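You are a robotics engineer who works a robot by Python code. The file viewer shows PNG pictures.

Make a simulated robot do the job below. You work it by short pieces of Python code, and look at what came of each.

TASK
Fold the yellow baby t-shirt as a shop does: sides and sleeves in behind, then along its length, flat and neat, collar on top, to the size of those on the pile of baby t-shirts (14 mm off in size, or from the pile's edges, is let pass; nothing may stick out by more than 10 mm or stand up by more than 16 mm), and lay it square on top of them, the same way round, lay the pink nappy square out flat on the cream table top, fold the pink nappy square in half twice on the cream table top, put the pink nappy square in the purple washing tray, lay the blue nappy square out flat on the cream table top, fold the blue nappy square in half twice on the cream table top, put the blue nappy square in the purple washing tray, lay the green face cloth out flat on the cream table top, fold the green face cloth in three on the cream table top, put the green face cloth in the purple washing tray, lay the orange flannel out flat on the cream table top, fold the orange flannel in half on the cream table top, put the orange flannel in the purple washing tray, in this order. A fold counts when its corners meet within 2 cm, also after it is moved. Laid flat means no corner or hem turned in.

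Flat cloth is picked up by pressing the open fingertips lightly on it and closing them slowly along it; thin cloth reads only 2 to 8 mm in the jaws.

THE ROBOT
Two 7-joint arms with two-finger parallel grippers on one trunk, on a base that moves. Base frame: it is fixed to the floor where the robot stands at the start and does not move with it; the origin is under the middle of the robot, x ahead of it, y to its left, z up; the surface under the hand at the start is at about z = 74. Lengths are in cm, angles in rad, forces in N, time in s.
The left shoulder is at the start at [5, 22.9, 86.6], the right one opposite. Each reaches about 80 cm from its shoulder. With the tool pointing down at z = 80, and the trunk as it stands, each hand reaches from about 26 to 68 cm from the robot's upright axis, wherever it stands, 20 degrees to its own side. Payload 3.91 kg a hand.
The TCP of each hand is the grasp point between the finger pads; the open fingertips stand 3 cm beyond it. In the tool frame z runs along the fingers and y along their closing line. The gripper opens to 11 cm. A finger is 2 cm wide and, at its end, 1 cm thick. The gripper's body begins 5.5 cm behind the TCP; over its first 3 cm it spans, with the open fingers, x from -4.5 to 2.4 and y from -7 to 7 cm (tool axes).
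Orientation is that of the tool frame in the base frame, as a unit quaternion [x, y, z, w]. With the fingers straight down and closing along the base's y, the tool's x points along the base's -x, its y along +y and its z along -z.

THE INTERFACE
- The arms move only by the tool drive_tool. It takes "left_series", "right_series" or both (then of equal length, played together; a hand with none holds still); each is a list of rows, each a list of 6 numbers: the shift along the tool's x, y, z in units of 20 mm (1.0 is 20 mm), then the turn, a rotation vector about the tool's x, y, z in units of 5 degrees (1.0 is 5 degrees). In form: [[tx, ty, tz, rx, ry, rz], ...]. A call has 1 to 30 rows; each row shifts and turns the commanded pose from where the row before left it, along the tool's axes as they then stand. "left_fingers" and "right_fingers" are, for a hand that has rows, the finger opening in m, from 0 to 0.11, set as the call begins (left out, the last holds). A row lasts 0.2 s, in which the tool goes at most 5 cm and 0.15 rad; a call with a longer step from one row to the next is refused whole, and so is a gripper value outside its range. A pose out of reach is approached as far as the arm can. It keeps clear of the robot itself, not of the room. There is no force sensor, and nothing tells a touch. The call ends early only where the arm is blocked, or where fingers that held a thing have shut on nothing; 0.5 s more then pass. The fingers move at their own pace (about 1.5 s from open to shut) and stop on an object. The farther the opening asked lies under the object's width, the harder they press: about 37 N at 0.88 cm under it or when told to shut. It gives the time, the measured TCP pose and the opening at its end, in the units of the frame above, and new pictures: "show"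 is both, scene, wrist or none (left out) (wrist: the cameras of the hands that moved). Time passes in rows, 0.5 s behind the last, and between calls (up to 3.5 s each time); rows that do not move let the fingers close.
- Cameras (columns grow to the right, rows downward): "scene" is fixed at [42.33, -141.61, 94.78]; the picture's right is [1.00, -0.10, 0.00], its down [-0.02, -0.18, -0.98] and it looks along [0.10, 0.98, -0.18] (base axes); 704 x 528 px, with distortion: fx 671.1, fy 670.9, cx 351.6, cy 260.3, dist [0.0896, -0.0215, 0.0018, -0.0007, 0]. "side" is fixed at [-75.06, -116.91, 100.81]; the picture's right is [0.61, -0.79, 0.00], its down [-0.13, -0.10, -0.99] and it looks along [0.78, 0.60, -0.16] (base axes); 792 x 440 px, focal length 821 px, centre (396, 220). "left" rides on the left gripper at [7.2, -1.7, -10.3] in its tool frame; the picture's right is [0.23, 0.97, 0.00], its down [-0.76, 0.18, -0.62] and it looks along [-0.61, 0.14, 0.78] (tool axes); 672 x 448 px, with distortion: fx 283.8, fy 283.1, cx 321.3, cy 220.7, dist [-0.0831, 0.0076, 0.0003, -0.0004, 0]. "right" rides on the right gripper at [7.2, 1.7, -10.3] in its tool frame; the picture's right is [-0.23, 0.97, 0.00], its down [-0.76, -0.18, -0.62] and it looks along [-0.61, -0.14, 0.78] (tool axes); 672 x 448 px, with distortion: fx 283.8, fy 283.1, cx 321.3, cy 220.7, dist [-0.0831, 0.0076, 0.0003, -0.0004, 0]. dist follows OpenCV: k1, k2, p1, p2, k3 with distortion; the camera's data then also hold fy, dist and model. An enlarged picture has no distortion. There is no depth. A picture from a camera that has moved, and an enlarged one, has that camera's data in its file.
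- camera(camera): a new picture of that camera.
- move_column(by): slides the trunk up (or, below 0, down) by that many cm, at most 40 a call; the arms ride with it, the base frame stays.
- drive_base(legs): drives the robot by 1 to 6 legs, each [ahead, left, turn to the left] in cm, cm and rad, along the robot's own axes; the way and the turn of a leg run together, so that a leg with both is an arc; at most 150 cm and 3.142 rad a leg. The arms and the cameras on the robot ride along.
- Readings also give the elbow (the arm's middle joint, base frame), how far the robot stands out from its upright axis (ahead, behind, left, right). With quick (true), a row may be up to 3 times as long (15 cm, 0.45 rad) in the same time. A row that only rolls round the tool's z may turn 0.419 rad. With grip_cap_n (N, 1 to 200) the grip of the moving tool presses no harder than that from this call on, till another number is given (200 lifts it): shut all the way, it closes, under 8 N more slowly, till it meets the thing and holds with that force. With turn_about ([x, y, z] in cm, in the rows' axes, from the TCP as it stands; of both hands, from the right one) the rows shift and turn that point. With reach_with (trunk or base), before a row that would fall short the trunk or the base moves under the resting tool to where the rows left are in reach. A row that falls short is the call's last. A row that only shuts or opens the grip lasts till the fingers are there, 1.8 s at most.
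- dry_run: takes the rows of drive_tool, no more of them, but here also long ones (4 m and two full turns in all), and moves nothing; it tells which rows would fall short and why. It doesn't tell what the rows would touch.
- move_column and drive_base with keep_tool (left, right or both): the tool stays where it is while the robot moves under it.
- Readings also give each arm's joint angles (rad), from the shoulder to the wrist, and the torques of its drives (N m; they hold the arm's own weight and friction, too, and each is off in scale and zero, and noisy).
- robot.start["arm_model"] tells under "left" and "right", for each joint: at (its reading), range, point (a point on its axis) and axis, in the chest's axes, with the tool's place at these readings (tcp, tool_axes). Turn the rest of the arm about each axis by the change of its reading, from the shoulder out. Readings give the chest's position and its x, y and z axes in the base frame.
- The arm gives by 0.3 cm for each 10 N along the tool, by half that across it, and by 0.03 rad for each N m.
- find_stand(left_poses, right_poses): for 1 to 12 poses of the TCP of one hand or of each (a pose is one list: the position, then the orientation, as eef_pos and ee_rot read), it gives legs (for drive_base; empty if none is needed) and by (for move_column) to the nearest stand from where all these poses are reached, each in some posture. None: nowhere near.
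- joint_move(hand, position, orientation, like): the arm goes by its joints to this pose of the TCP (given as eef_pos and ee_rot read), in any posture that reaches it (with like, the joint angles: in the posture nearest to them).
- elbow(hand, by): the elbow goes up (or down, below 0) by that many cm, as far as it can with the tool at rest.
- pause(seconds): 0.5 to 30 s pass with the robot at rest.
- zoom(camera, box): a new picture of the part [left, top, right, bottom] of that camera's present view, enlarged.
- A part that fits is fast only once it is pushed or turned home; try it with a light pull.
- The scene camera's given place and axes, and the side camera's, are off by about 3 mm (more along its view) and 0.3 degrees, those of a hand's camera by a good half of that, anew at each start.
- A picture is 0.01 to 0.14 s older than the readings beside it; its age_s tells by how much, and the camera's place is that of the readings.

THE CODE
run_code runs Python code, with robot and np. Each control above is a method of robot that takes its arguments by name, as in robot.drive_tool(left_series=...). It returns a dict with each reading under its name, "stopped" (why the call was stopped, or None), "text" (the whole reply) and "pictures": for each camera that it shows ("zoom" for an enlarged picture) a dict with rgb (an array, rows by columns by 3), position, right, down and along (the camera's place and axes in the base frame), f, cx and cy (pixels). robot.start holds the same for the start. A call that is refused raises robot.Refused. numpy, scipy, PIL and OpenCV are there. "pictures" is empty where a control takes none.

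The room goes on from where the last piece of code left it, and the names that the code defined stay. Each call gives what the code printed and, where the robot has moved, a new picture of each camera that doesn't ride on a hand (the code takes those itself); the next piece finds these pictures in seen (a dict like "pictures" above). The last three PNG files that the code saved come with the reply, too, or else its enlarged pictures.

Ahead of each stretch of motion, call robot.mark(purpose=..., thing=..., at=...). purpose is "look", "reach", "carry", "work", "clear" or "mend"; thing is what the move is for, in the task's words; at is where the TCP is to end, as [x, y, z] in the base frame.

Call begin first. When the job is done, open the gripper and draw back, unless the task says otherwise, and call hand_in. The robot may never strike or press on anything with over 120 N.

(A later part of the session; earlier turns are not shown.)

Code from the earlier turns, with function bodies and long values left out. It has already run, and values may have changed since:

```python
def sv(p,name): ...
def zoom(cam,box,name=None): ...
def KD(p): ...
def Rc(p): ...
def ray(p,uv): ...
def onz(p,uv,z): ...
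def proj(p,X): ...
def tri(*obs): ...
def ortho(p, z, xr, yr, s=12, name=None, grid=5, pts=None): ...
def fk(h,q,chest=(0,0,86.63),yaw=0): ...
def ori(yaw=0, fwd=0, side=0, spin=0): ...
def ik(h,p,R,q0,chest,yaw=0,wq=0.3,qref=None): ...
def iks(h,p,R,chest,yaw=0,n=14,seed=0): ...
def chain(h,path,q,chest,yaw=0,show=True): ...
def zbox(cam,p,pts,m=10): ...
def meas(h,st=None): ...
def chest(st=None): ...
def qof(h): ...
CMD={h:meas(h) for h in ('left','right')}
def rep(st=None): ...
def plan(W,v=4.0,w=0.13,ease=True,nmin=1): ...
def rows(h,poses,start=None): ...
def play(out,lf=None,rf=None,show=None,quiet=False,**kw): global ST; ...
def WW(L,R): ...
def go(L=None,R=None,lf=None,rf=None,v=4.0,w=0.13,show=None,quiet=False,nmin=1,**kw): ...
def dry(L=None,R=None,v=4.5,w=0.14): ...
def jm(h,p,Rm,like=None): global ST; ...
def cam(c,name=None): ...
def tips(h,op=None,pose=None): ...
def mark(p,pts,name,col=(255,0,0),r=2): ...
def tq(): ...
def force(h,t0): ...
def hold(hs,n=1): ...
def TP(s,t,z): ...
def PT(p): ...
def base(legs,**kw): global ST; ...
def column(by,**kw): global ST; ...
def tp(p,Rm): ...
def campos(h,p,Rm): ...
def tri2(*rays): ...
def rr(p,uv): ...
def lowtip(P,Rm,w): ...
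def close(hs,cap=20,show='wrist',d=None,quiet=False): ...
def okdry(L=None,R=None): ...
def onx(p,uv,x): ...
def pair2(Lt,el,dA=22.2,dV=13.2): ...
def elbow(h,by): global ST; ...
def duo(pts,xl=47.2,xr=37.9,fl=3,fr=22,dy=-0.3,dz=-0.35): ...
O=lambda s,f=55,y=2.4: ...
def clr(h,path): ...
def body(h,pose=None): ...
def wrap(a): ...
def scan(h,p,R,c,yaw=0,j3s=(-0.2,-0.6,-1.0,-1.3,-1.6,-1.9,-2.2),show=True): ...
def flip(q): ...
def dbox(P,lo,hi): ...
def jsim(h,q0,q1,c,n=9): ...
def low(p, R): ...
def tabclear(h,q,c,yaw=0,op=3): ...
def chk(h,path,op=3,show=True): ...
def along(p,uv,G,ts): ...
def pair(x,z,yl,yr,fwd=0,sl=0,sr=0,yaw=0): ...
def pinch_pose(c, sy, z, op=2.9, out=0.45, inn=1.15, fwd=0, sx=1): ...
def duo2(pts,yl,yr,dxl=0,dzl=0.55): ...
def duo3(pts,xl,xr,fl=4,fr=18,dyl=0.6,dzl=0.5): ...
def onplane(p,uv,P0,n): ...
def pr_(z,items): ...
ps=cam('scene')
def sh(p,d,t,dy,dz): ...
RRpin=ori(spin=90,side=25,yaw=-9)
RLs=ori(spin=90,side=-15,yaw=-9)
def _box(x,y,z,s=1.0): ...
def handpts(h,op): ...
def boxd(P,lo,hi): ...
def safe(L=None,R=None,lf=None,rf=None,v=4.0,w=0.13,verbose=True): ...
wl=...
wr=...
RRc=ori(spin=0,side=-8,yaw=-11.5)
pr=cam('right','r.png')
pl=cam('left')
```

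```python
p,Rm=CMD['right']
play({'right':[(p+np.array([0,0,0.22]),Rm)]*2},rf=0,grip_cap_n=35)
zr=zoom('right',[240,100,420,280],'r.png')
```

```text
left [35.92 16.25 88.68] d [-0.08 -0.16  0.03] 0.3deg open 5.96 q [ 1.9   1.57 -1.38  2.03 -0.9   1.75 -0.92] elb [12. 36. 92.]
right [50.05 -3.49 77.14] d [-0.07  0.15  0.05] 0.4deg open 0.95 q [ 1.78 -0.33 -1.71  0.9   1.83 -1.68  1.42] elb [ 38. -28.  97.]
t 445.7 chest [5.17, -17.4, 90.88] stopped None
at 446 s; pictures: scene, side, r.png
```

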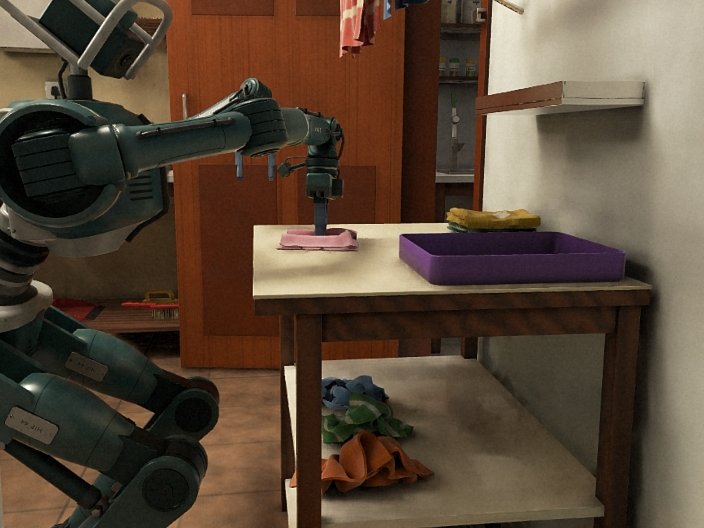

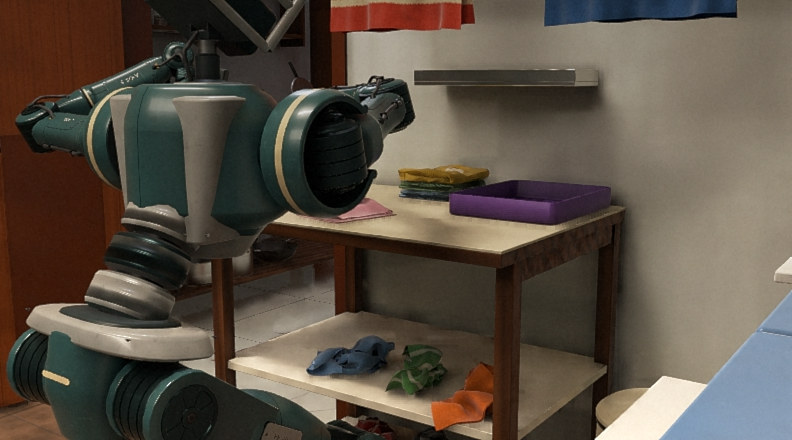

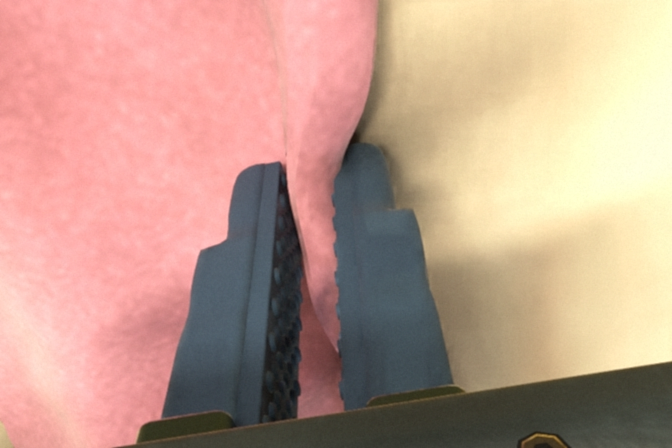

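```python
wr=[tp((49.6,-5.5,78),ori(spin=0,side=-10,yaw=-11)),tp((48.7,-11,84.5),ori(spin=0,side=-20,yaw=-4)),tp((49,-17,89),ori(spin=0,side=-35,yaw=35)),tp((53,-27,91),ori(spin=0,side=-50,yaw=75)),tp((62,-34,91.5),ori(spin=0,side=-52,yaw=92))]
s=safe(R=wr,v=[2,2.5,3,3,3]); clr('right',wr)
if okdry(R=wr) and min(s)>2:
    robot.mark(purpose='carry',thing='pink nappy square',at=list(tp((75.5,-36,75.2),ori(spin=92,fwd=22))[0]))
    go(R=wr,v=[2,2.5,3,3,3],w=0.11)
    zs=zoom('scene',zbox('scene',ps,[(54,-34,74),(74,-34,96)],4),'s.png')
    pd2=cam('side'); zd=zoom('side',zbox('side',pd2,[(58,-44,76),(68,-24,95),(58,-24,76),(68,-44,95)],4),'d.png')
    pr=cam('right','r.png')
```

```text
hand-hand [11.1 11.9 12.9 12.9 13.6 14.2 14.4 14.2 14.1 14.2 14.8 15.8 17.7 19.9
 22.7 25.7 29.  32.1 35.2 38.3 41.5 43.1] {'washing1': np.float64(1.4)}
[ 1.9  -0.3  -1.75  0.94  1.96 -1.71  1.4 ] elb [ 38. -29. 100.] wrist [50.3 -1.8 99.7] cam [43.3 -0.2 90.8]
[ 2.14 -0.26 -1.92  1.01  2.17 -1.82  1.2 ] elb [ 35. -30. 106.] wrist [ 49.2  -3.5 105.2] cam [41.9 -4.4 96.4]
[ 2.4  -0.13 -1.98  1.43  2.01 -1.71  0.67] elb [ 32. -34. 113.] wrist [ 41.8  -6.7 107. ] cam [ 37.9 -13.7  98.9]
[ 2.38  0.44 -1.89  2.06  1.38 -1.5   0.26] elb [ 31. -51. 111.] wrist [ 36.7 -22.6 105.1] cam [ 40.2 -31.   98.2]
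[ 2.12  0.8  -1.77  1.95  1.16 -1.24 -0.35] elb [ 30. -61. 103.] wrist [ 44.7 -34.6 105. ] cam [ 50.7 -41.6  98.3]
at 446 s; pictures: scene, side
```

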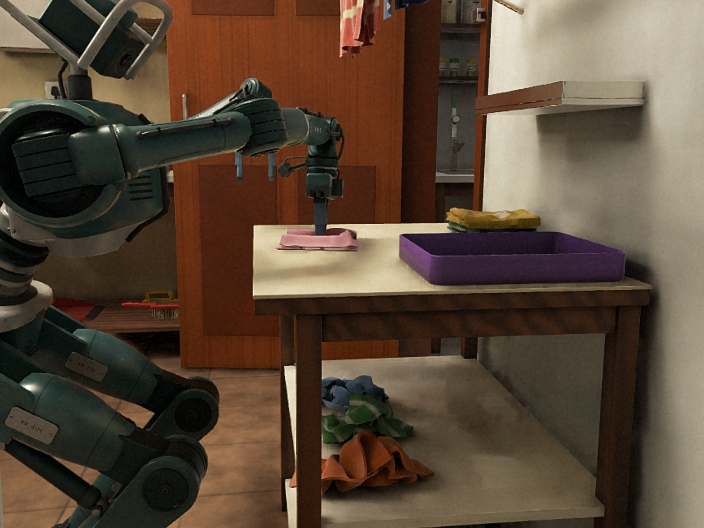

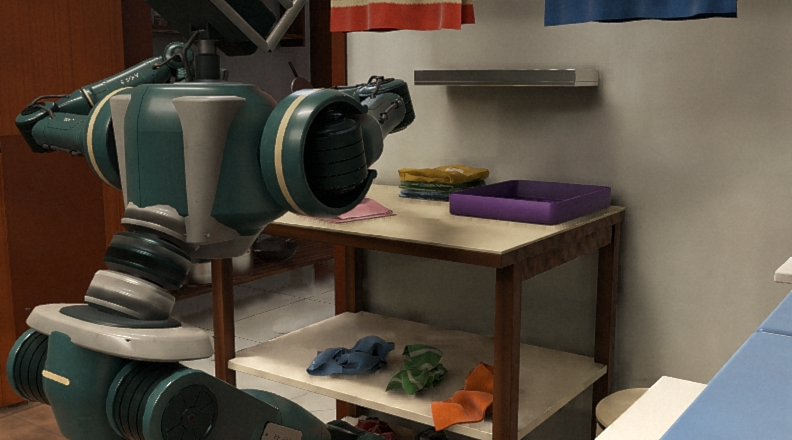

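```python
wr=[tp((49.4,-5.5,78),ori(spin=0,side=-11,yaw=-9)),tp((48.0,-11,84.0),ori(spin=0,side=-24,yaw=8)),tp((49,-17.5,88.5),ori(spin=0,side=-38,yaw=40)),tp((53,-27,90.5),ori(spin=0,side=-50,yaw=75)),tp((62,-34,91.5),ori(spin=0,side=-52,yaw=92))]
s=safe(R=wr,v=[2,2.5,3,3,3])
if okdry(R=wr) and min(s)>2:
    robot.mark(purpose='carry',thing='pink nappy square',at=list(tp((75.5,-36,75.2),ori(spin=92,fwd=22))[0]))
    go(R=wr,v=[2,2.5,3,3,3],w=0.11)
    zs=zoom('scene',zbox('scene',ps,[(54,-34,74),(74,-34,96)],4),'s.png')
    pd2=cam('side'); zd=zoom('side',zbox('side',pd2,[(58,-44,76),(68,-24,95),(58,-24,76),(68,-44,95)],4),'d.png')
    pr=cam('right','r.png')
```

```text
hand-hand [11.1 11.9 12.  11.7 11.7 11.8 12.  12.5 13.3 14.4 16.3 18.8 21.8 25.2
 28.7 32.  35.2 38.4 41.5 43.1] {'washing1': np.float64(3.8)}
left [35.92 16.25 88.67] d [-0.08 -0.16  0.02] 0.3deg open 5.96 q [ 1.9   1.57 -1.38  2.03 -0.9   1.75 -0.92] elb [12. 36. 92.]
right [ 59.73 -33.92  93.42] d [0.09 0.16 0.07] 0.3deg open 0.92 q [ 2.27  0.76 -1.96  1.94  1.22 -1.13 -0.3 ] elb [ 29. -60. 106.]
t 450.5 chest [5.18, -17.4, 90.92] stopped None
at 452 s; pictures: scene, side, s.png, d.png, r.png
```

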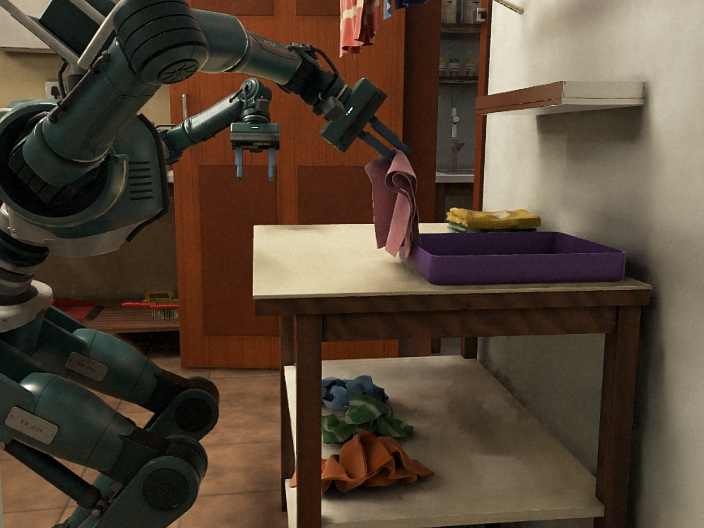

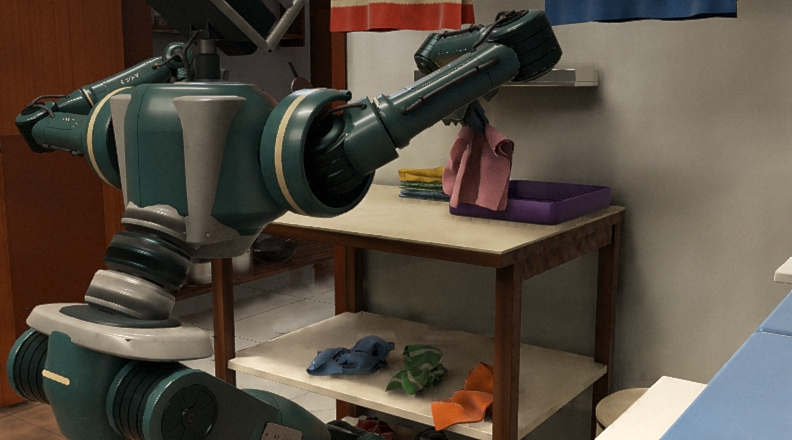

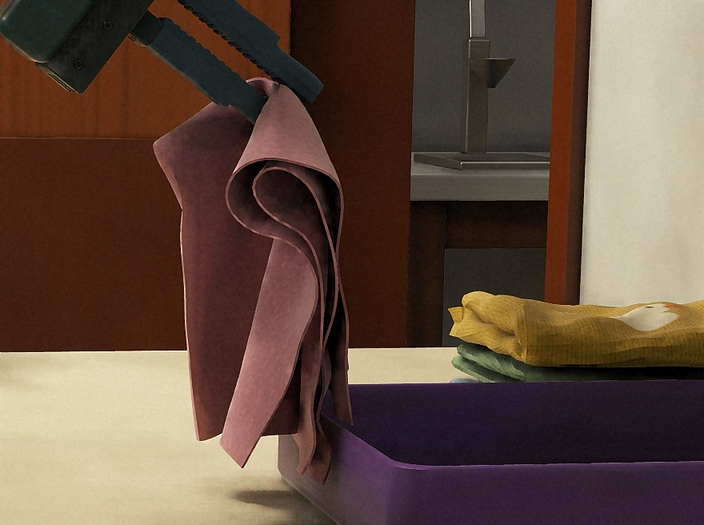

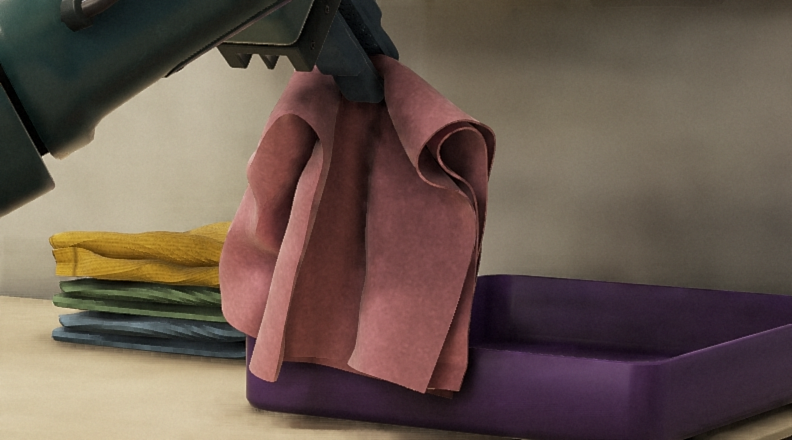

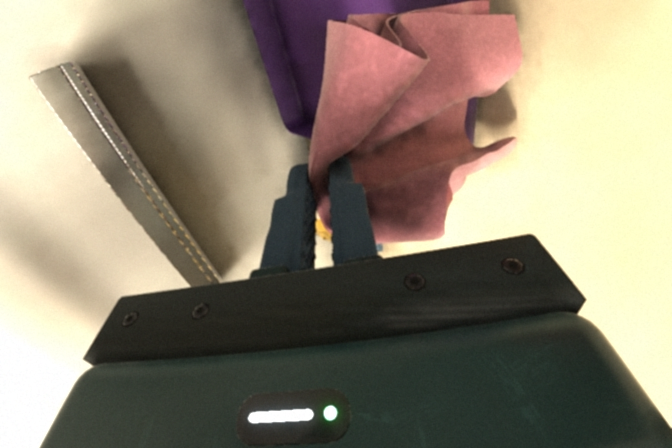

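```python
base([[4.3,-2.0,0]])
wr=[tp((70,-36,87.5),ori(spin=0,side=-48,yaw=92)),tp((73.5,-36,83),ori(spin=0,side=-42,yaw=92)),tp((76.5,-36,78.8),ori(spin=0,side=-34,yaw=92))]
s=safe(R=wr,v=2); clr('right',wr)
if okdry(R=wr) and min(s)>2:
    go(R=wr,v=1.8)
    zs=zoom('scene',zbox('scene',ps,[(58,-36,74),(88,-36,88)],4),'s.png')
    zd=zoom('side',zbox('side',pd2,[(60,-46,75),(85,-24,86),(60,-24,75),(85,-46,86)],4),'d.png')
    pr=cam('right','r.png')
```

```text
[9.43, -19.25, 0.005] [58.0, 30.0, 60.0, 50.0]
left [40.37 14.18 88.66] d [0. 0. 0.] 0.0deg open 5.96 q [ 1.9   1.57 -1.38  2.03 -0.9   1.75 -0.92] elb [16. 34. 92.]
right [ 64.02 -35.95  93.42] d [0. 0. 0.] 0.0deg open 0.92 q [ 2.28  0.75 -1.96  1.95  1.22 -1.14 -0.29] elb [ 33. -62. 106.]
t 452.7 chest [9.58, -19.41, 90.91] stopped None
hand-hand [42.7 42.8 43.  43.2 43.4 43.7 44.1 44.6 45.2 45.6] {'washing1': np.float64(2.8)}
[ 2.01  0.74 -1.77  1.8   1.16 -1.18 -0.42] elb [ 37. -62. 101.] wrist [ 53.7 -36.6 102.2] cam [ 59.2 -43.6  95.1]
[ 1.84  0.66 -1.69  1.61  1.18 -1.18 -0.55] elb [ 40. -60.  98.] wrist [ 58.8 -36.5  99.4] cam [ 63.6 -43.6  91.7]
[ 1.73  0.55 -1.63  1.34  1.27 -1.21 -0.74] elb [ 42. -57.  95.] wrist [ 64.2 -36.4  97. ] cam [ 67.9 -43.5  88.9]
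left [40.38 14.18 88.66] d [0.01 0.   0.  ] 0.0deg open 5.96 q [ 1.9   1.57 -1.38  2.03 -0.9   1.75 -0.92] elb [16. 34. 92.]
right [ 74.78 -36.03  81.23] d [-0.04  0.03 -0.06] 0.2deg open 0.95 q [ 1.93  0.51 -1.97  1.35  1.48 -1.02 -0.7 ] elb [ 41. -56. 100.]
t 455.9 chest [9.59, -19.41, 90.89] stopped None
at 456 s; pictures: scene, side, s.png, d.png, r.png
```

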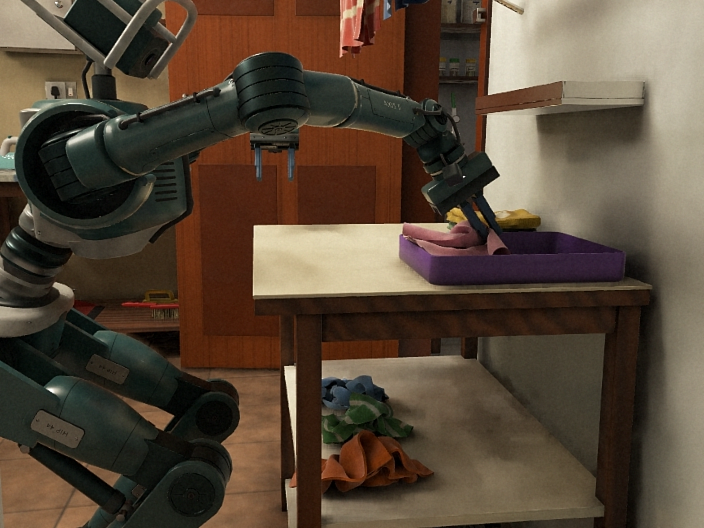

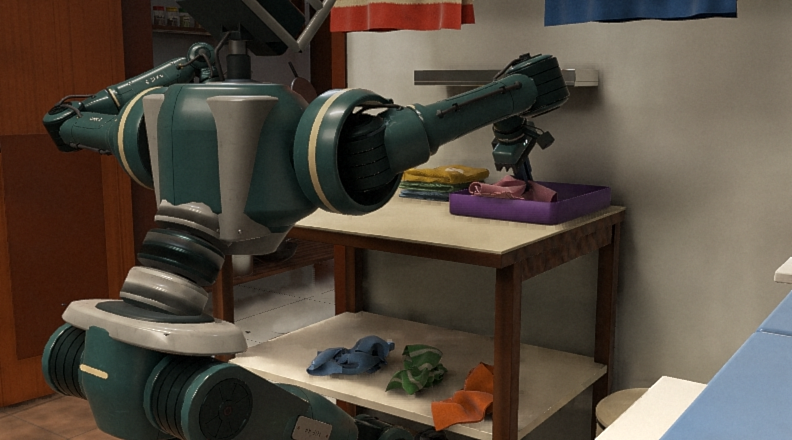

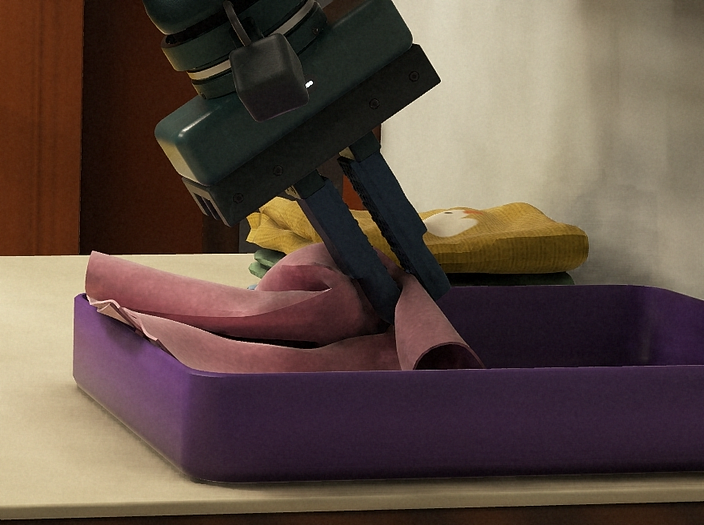

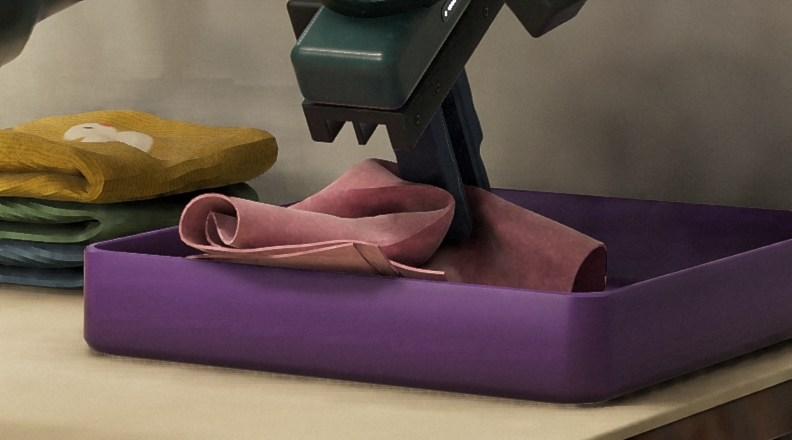

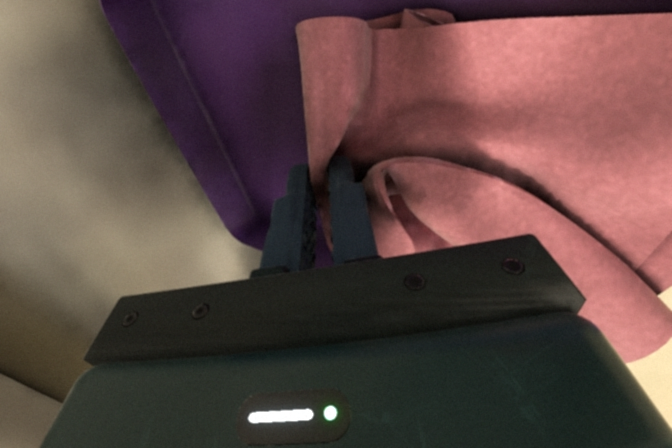

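```python
wr=[tp((80,-36.3,76.6),ori(spin=0,side=-31,yaw=88)),tp((84,-36.6,75.7),ori(spin=0,side=-31,yaw=86))]
s=safe(R=wr,v=1.5); clr('right',wr)
if okdry(R=wr) and min(s)>2:
    go(R=wr,v=1.3)
    zs=zoom('scene',zbox('scene',ps,[(62,-36,74),(92,-36,88)],4),'s.png')
    zd=zoom('side',zbox('side',pd2,[(64,-46,75),(88,-24,84),(64,-24,75),(88,-46,84)],4),'d.png')
    pr=cam('right','r.png')
```

```text
hand-hand [45.7 46.2 46.7 47.2 47.8 48.4 48.8] {'shelf': np.float64(5.9)}
[ 1.75  0.4  -1.76  1.07  1.4  -1.14 -0.8 ] elb [ 44. -53.  96.] wrist [ 68.7 -35.9  95.5] cam [ 71.4 -43.2  87.1]
[ 1.66  0.25 -1.64  0.72  1.36 -1.15 -0.96] elb [ 45. -48.  93.] wrist [ 72.7 -35.8  94.6] cam [ 75.2 -43.2  86.2]
left [40.38 14.18 88.66] d [0.01 0.   0.  ] 0.0deg open 5.96 q [ 1.9   1.57 -1.38  2.03 -0.9   1.75 -0.92] elb [16. 34. 92.]
right [ 82.37 -36.46  78.25] d [-0.09  0.03 -0.02] 0.2deg open 0.95 q [ 1.76  0.23 -1.94  0.74  1.62 -1.04 -0.94] elb [ 45. -48.  96.]
t 458.1 chest [9.59, -19.41, 90.92] stopped None
at 458 s; pictures: scene, side, s.png, d.png, r.png
```

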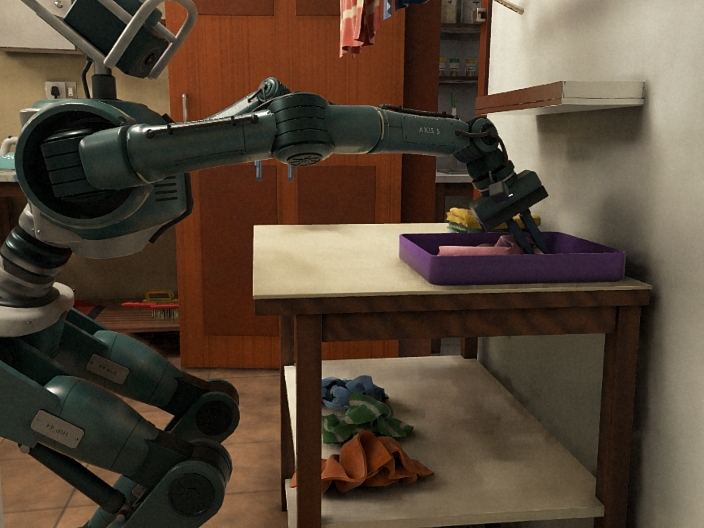

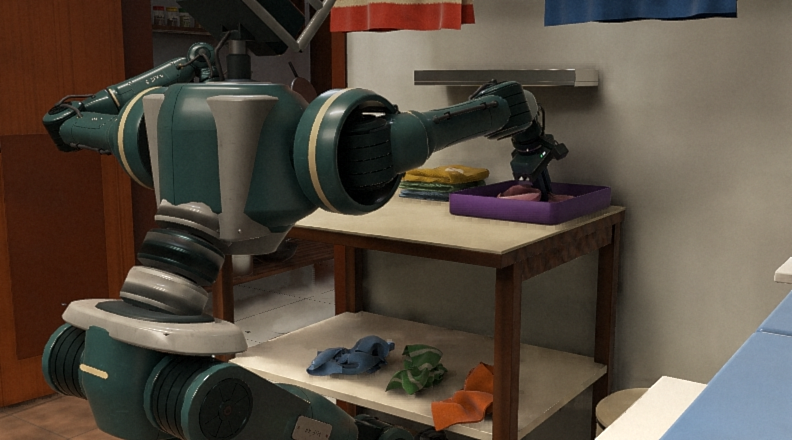

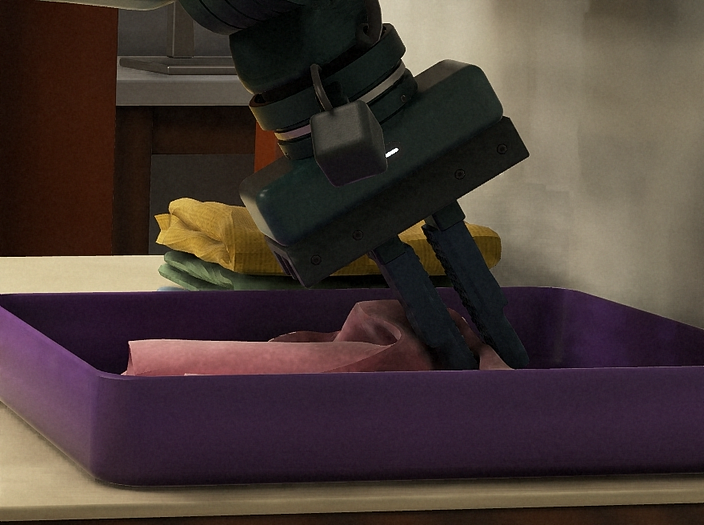

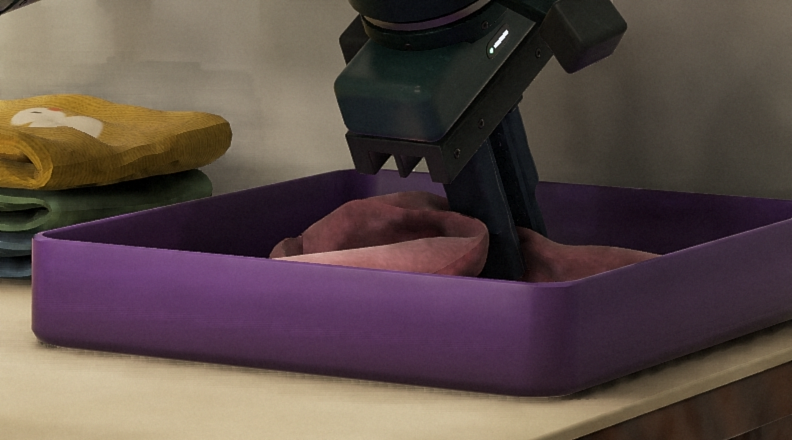

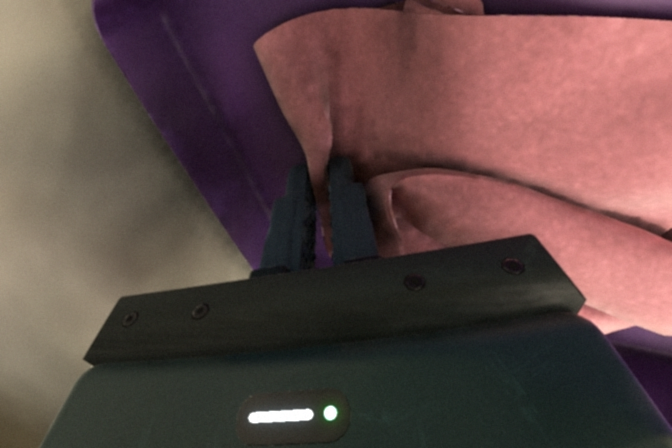

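```python
p,Rm=CMD['right']; ax=np.array([np.cos(np.radians(31)),0,np.sin(np.radians(31))])
robot.mark(purpose='clear',thing='pink nappy square',at=[76,-37,84])
play({'right':[(p+ax*1.3*t,Rm) for t in (0.3,0.65,1.0)]},rf=3.8,grip_cap_n=200,quiet=True)
Rv=ori(spin=90,fwd=22)
wr=[(p+ax*1.3+np.array([0.2,0,2.5]),Rm),tp((82.5,-37.3,81.5),ori(spin=88,fwd=29)),tp((77,-37.5,82),Rv)]
s=safe(R=wr,v=2)
if okdry(R=wr) and min(s)>1.5:
    go(R=wr,v=2)
    zs=zoom('scene',zbox('scene',ps,[(62,-36,74),(92,-36,88)],4),'s.png')
    pr=cam('right','r.png')
    ortho(pr,75.2,(60,94),(-50,-22),s=20,name='o1.png',grid=2)
```

```text
hand-hand [49.3 49.4 49.7 49.7 49.4 49.  48.7] {'shelf': np.float64(2.1)}
left [40.38 14.18 88.66] d [0.01 0.   0.  ] 0.0deg open 5.96 q [ 1.9   1.57 -1.38  2.03 -0.9   1.75 -0.92] elb [16. 34. 92.]
right [ 75.83 -37.47  84.83] d [-0.05  0.03  0.05] 0.2deg open 3.84 q [ 1.92  0.39 -1.88  1.    1.72 -1.29 -0.96] elb [ 42. -52. 100.]
t 461.2 chest [9.59, -19.41, 90.9] stopped None
at 461 s; pictures: scene, side, s.png, r.png, o1.png
```

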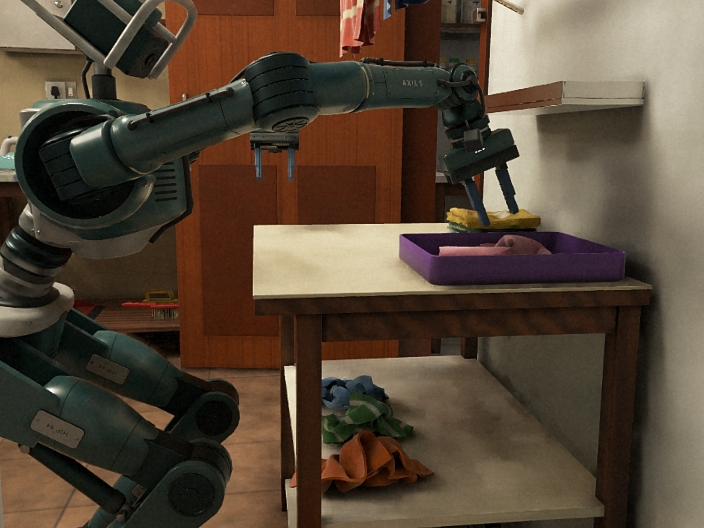

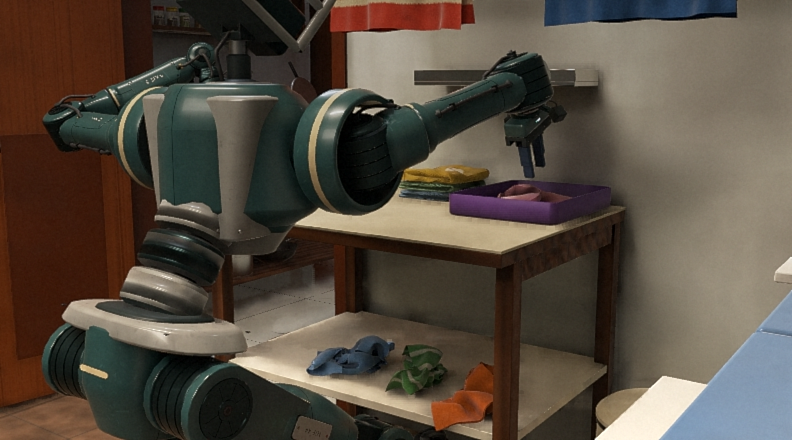

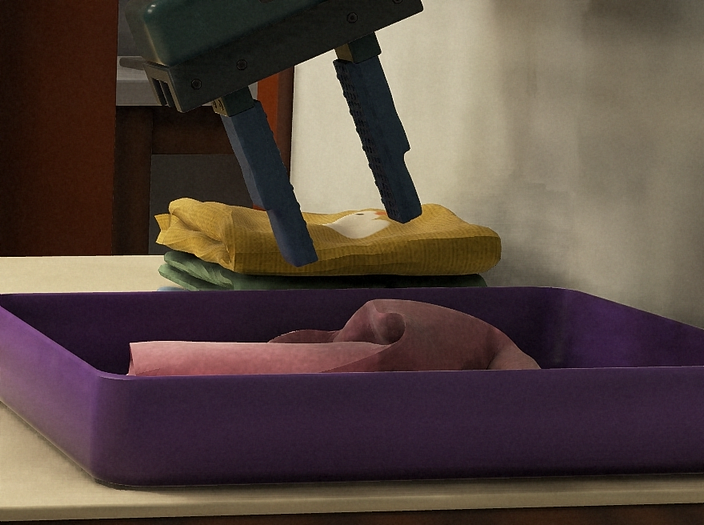

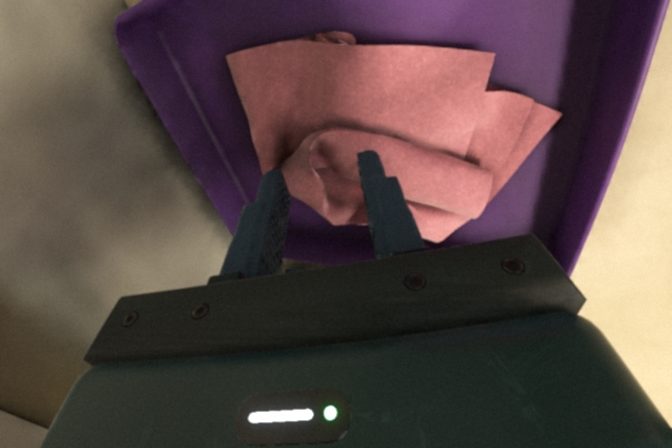

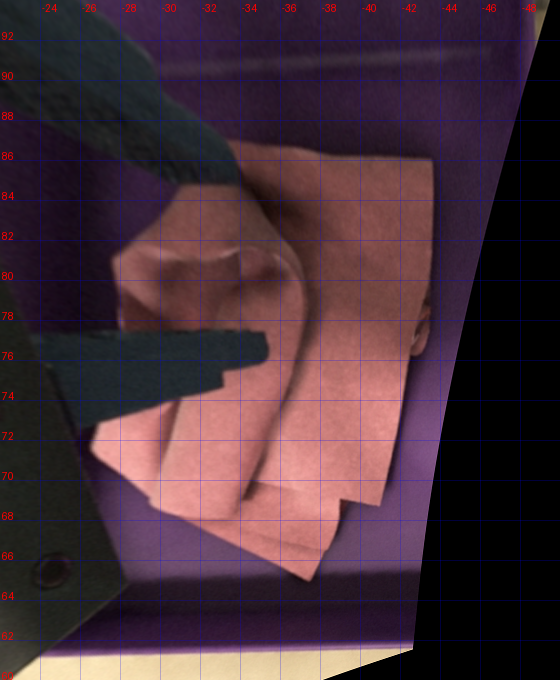

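```python
zr=zoom('right',[210,20,580,267],'r.png')
zr2=zoom('right',[400,30,580,250],'r2.png')
zr3=zoom('right',[270,20,390,80],'r3.png')
```

```text
at 461 s; pictures: r.png, r2.png, r3.png
```

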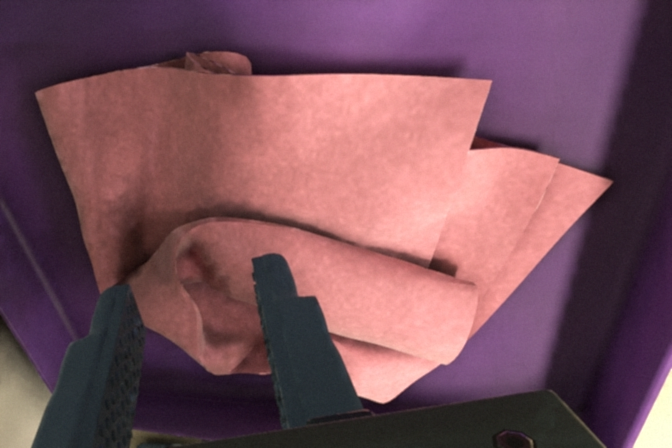

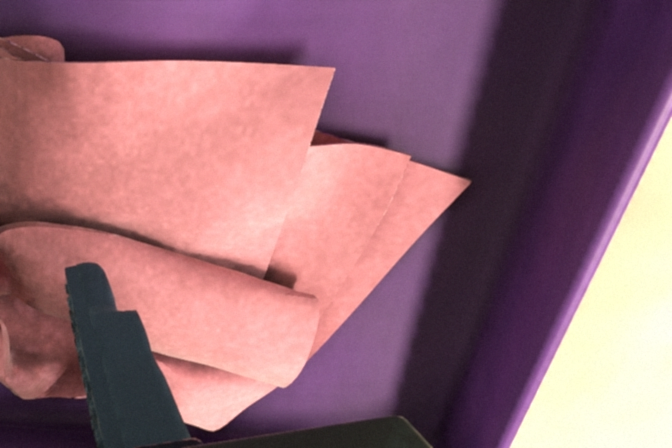

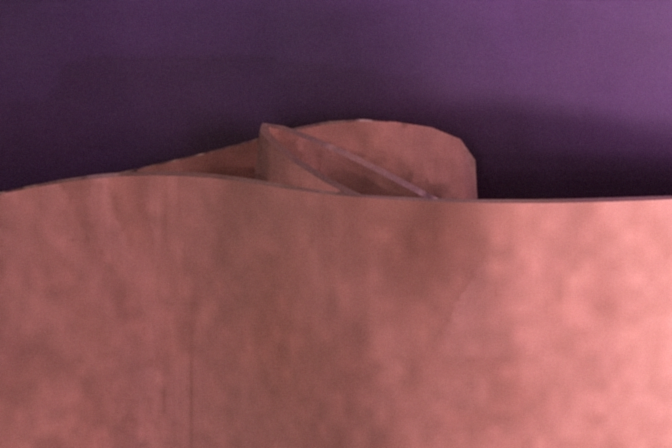

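```python
zA=zr2; uvA=(334,68)
RA=ori(spin=90,fwd=7)
wr=[tp((69.9,-40.6,78.6),RA)]
if okdry(R=wr) and min(safe(R=wr))>2:
    robot.mark(purpose='mend',thing='pink nappy square',at=list(tp((69.9,-40.6,74.5),RA)[0]))
    go(R=wr,rf=3.4,v=2.5)
pr=cam('right'); zr=zoom('right',[230,70,430,230],'r.png')
```

```text
hand-hand [48.9 49.4 49.9 50.3] {}
left [40.38 14.18 88.66] d [0.01 0.   0.  ] 0.0deg open 5.96 q [ 1.89  1.57 -1.39  2.03 -0.9   1.75 -0.92] elb [16. 34. 92.]
right [ 69.49 -40.59  81.6 ] d [-0.04  0.01  0.02] 0.3deg open 3.44 q [ 1.92  0.52 -1.89  1.16  1.84 -1.46 -0.97] elb [ 41. -56. 100.]
t 462.7 chest [9.59, -19.41, 90.94] stopped None
at 463 s; pictures: scene, side, r.png
```

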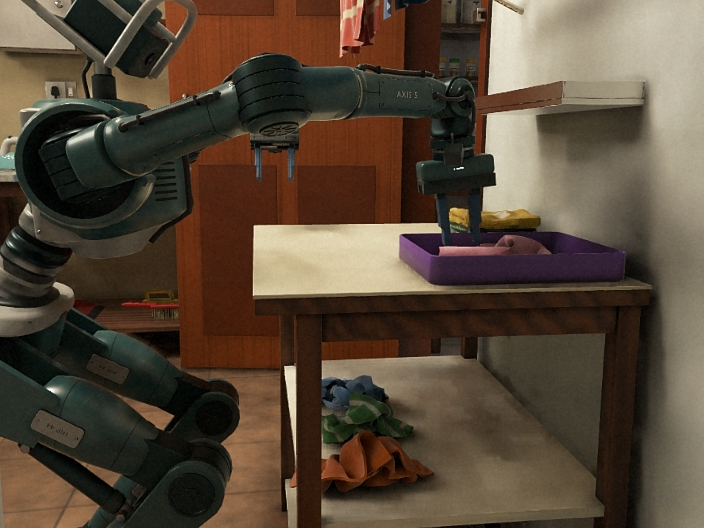

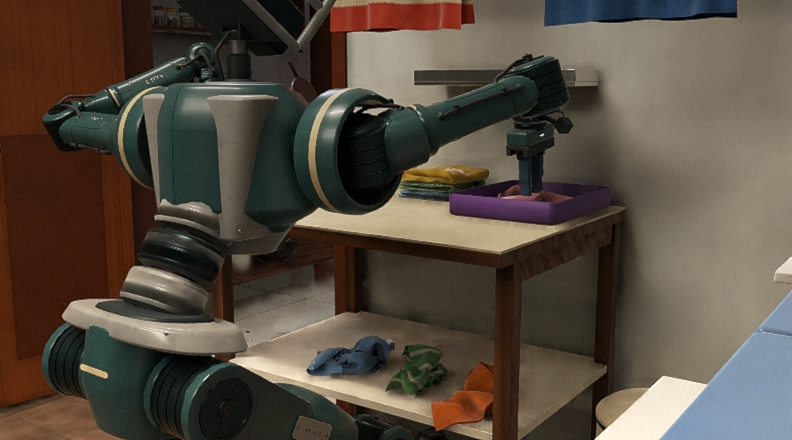

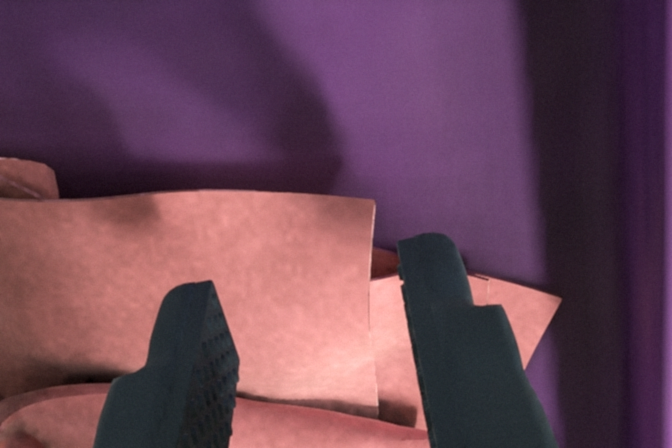

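```python
print('A',tri((zA,uvA),(zr,(375,200))))
print('C',tri((zA,(410,155)),(zr,(488,277))))
print('B',tri((zA,(470,181)),(zr,(562,298))))
print('dark',onz(zr,(374,247),74.5),onz(zr,(398,253),74.5), 'Aedge',onz(zr,(200,190),76))
```

```text
A (array([ 68.72, -40.91,  75.06]), [0.01, 0.01])
C (array([ 66.39, -38.12,  74.41]), [0.05, 0.05])
B (array([ 64.63, -37.  ,  74.02]), [0.03, 0.03])
dark [ 69.04455877 -39.49913936  74.5       ] [ 68.49532142 -39.2390593   74.5       ] Aedge [ 72.31118098 -42.23628187  76.        ]
at 463 s; pictures: none, as the robot has not moved
```

```python
RA=ori(spin=90,fwd=4,yaw=-20)
e=np.array([np.cos(np.radians(-20)),np.sin(np.radians(-20)),0]); nn=np.array([-e[1],e[0],0])
c=np.array([68.72,-40.91,0])+e*1.35+nn*0.1
wr=[tp(c+[0,0,76.3],RA),tp(c+[0,0,73.88],RA)]
go(R=wr,v=[1.5,1.0])
zr=zoom('right',[230,100,430,240],'r.png')
close(['right'],cap=25,d={'right':tuple(e*0.5)},show=None)
zr=zoom('right',[230,100,430,240],'r2.png')
```

```text
left [40.35 14.18 88.68] d [-0.02  0.    0.02] 0.1deg open 5.96 q [ 1.89  1.57 -1.39  2.03 -0.9   1.75 -0.92] elb [16. 34. 92.]
right [ 69.81 -41.2   77.2 ] d [-0.02  0.01  0.33] 0.2deg open 3.44 q [ 1.85  0.48 -1.94  1.1   1.85 -1.44 -0.66] elb [ 42. -55.  98.]
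t 464.4 chest [9.56, -19.4, 90.96] stopped None
left [40.35 14.19 88.67] d [-0.02  0.01  0.01] 0.2deg open 5.96 q [ 1.89  1.57 -1.39  2.03 -0.9   1.75 -0.92] elb [16. 34. 92.]
right [ 70.27 -41.28  77.19] d [-0.03  0.1   0.32] 0.4deg open 0.2 q [ 1.85  0.48 -1.94  1.07  1.84 -1.44 -0.67] elb [ 42. -55.  98.]
t 467.8 chest [9.55, -19.4, 90.95] stopped None
at 468 s; pictures: scene, side, r.png, r2.png
```

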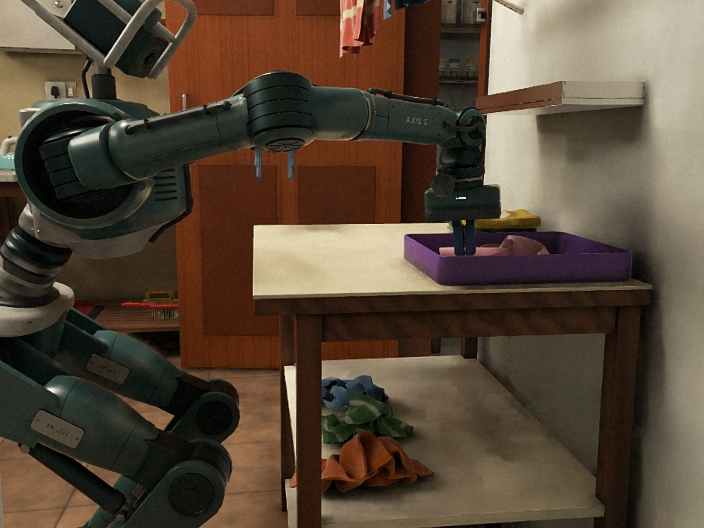

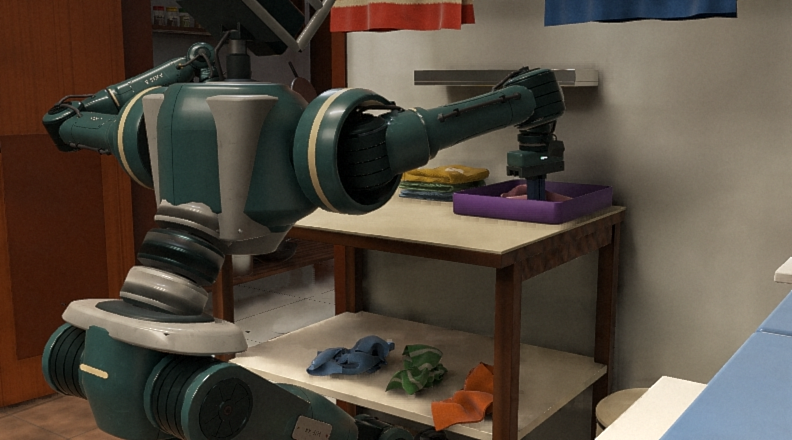

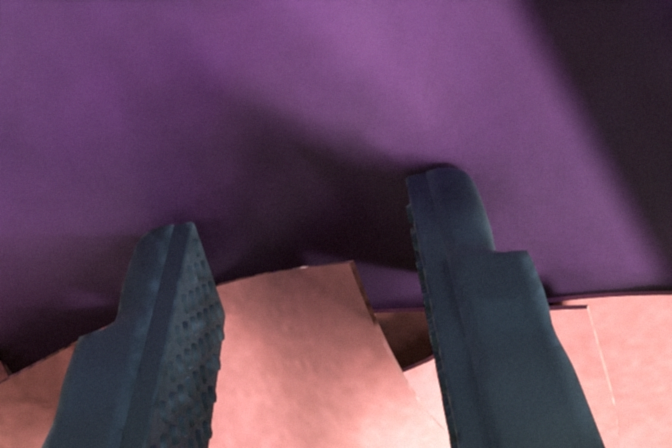

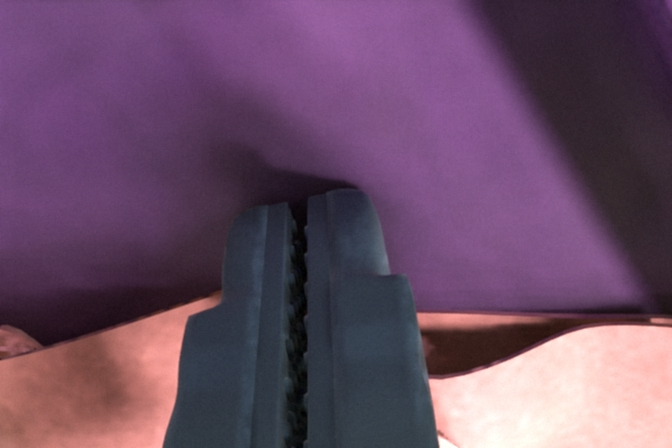

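```python
wr=[tp((69.8,-41,78),RA),tp((66.5,-40,84.5),ori(spin=90,fwd=20,yaw=-10)),tp((56,-36,87),ori(spin=90,fwd=28,yaw=-3)),tp((44,-27.3,88),ori(fwd=8,side=-8,spin=90))]
s=safe(R=wr,v=[2,3,4,4]); clr('right',wr)
if okdry(R=wr) and min(s)>2:
    robot.mark(purpose='mend',thing='pink nappy square',at=[29.1,-9.4,91])
    go(R=wr,v=[2,3,4,4])
    base([[-14.5,17.5,0]])
    zs=zoom('scene',zbox('scene',ps,[(10,-10,40),(50,-10,95)],4),'s.png')
    zd=zoom('side',zbox('side',pd2,[(20,-25,40),(40,5,95),(20,5,40),(40,-25,95)],4),'d.png')
```

```text
hand-hand [51.  50.3 49.4 47.9 46.4 45.1 43.6 42.1 40.6 38.3 35.6 32.6 30.9] {'washing1': np.float64(0.3)}
[ 1.88  0.48 -1.86  1.07  1.83 -1.54 -0.66] elb [ 42. -55.  99.] wrist [ 68.4 -40.5  99.9] cam [ 64.9 -46.9  91.1]
[ 2.04  0.66 -1.81  1.53  1.64 -1.46 -0.55] elb [ 38. -60. 102.] wrist [ 59.1 -38.7 105.2] cam [ 59.2 -46.   96.4]
[ 2.2   0.8  -1.77  2.04  1.61 -1.47 -0.29] elb [ 34. -63. 104.] wrist [ 45.7 -35.4 106.4] cam [ 47.9 -42.8  97.9]
[ 2.37  0.44 -1.76  1.98  2.14 -1.59 -0.15] elb [ 35. -54. 111.] wrist [ 40.9 -24.3 109.6] cam [ 40.5 -32.6 101.8]
at 468 s; pictures: scene, side
```

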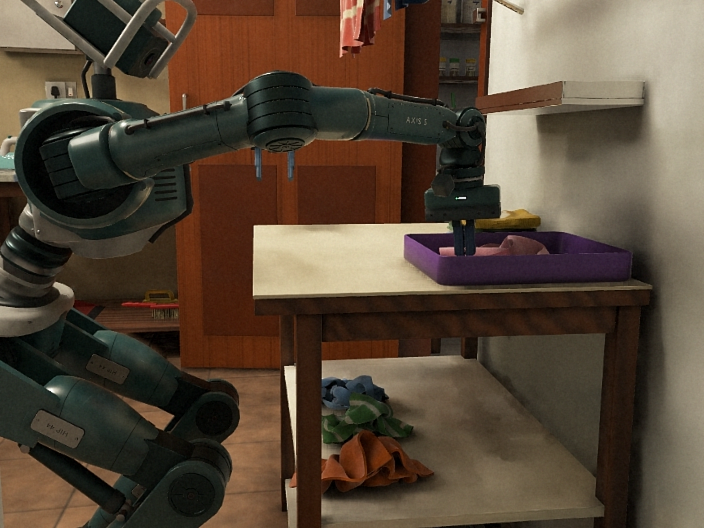

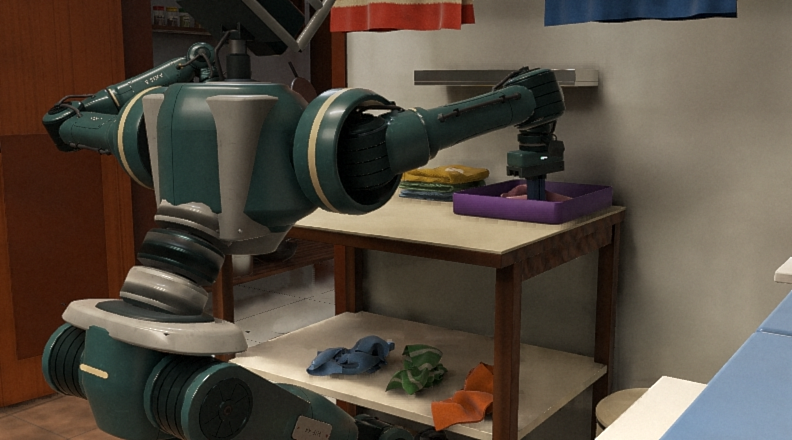

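```python
wr=[tp((69.8,-41,78),ori(spin=90,fwd=8,yaw=-18)),tp((67,-40.5,83),ori(spin=90,fwd=28,yaw=-10)),tp((56,-37,84.5),ori(spin=90,fwd=32,yaw=-3)),tp((44,-27.3,88),ori(fwd=8,side=-8,spin=90))]
s=safe(R=wr,v=[2,3,4,4]); clr('right',wr)
if okdry(R=wr) and min(s)>2:
    robot.mark(purpose='mend',thing='pink nappy square',at=[29.1,-9.4,91])
    go(R=wr,v=[2,3,4,4])
    base([[-14.5,17.5,0]])
    zs=zoom('scene',zbox('scene',ps,[(10,-10,40),(50,-10,95)],4),'s.png')
    zd=zoom('side',zbox('side',pd2,[(20,-25,40),(40,5,95),(20,5,40),(40,-25,95)],4),'d.png')
```

```text
hand-hand [50.7 49.8 48.8 47.6 46.5 45.3 44.2 43.  41.4 38.9 36.  32.7 30.9] {'washing1': np.float64(3.4)}
[ 1.89  0.52 -1.85  1.17  1.75 -1.49 -0.63] elb [ 41. -56.  99.] wrist [ 66.9 -40.   99.8] cam [ 64.2 -46.8  90.9]
[ 1.98  0.73 -1.77  1.67  1.44 -1.4  -0.45] elb [ 37. -61. 100.] wrist [ 56.8 -38.7 102.4] cam [ 58.1 -46.2  93.9]
[ 2.12  0.86 -1.75  2.15  1.45 -1.45 -0.23] elb [ 33. -64. 102.] wrist [ 44.4 -36.4 103.2] cam [ 47.1 -43.7  94.9]
[ 2.36  0.45 -1.76  1.98  2.13 -1.59 -0.14] elb [ 35. -54. 111.] wrist [ 40.9 -24.3 109.6] cam [ 40.5 -32.6 101.8]
left [40.39 14.17 88.67] d [ 0.02 -0.01  0.01] 0.0deg open 5.96 q [ 1.9   1.57 -1.38  2.03 -0.9   1.75 -0.92] elb [16. 34. 92.]
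right [ 43.53 -26.82  90.95] d [-0.05  0.07  0.01] 0.3deg open 0.2 q [ 2.35  0.45 -1.74  1.98  2.13 -1.6  -0.13] elb [ 35. -54. 111.]
t 471.0 chest [9.6, -19.41, 90.86] stopped None
[-4.59, -2.55, 0.001] [38.0, 30.0, 60.0, 40.0]
left [26.36 31.   88.66] d [0. 0. 0.] 0.0deg open 5.96 q [ 1.9   1.57 -1.38  2.03 -0.9   1.75 -0.92] elb [ 2. 51. 92.]
right [ 29.26 -10.02  90.91] d [0. 0. 0.] 0.0deg open 0.2 q [ 2.35  0.45 -1.74  1.98  2.13 -1.6  -0.13] elb [ 21. -37. 111.]
t 473.3 chest [-4.66, -2.38, 90.84] stopped None
at 473 s; pictures: scene, side, s.png, d.png
```

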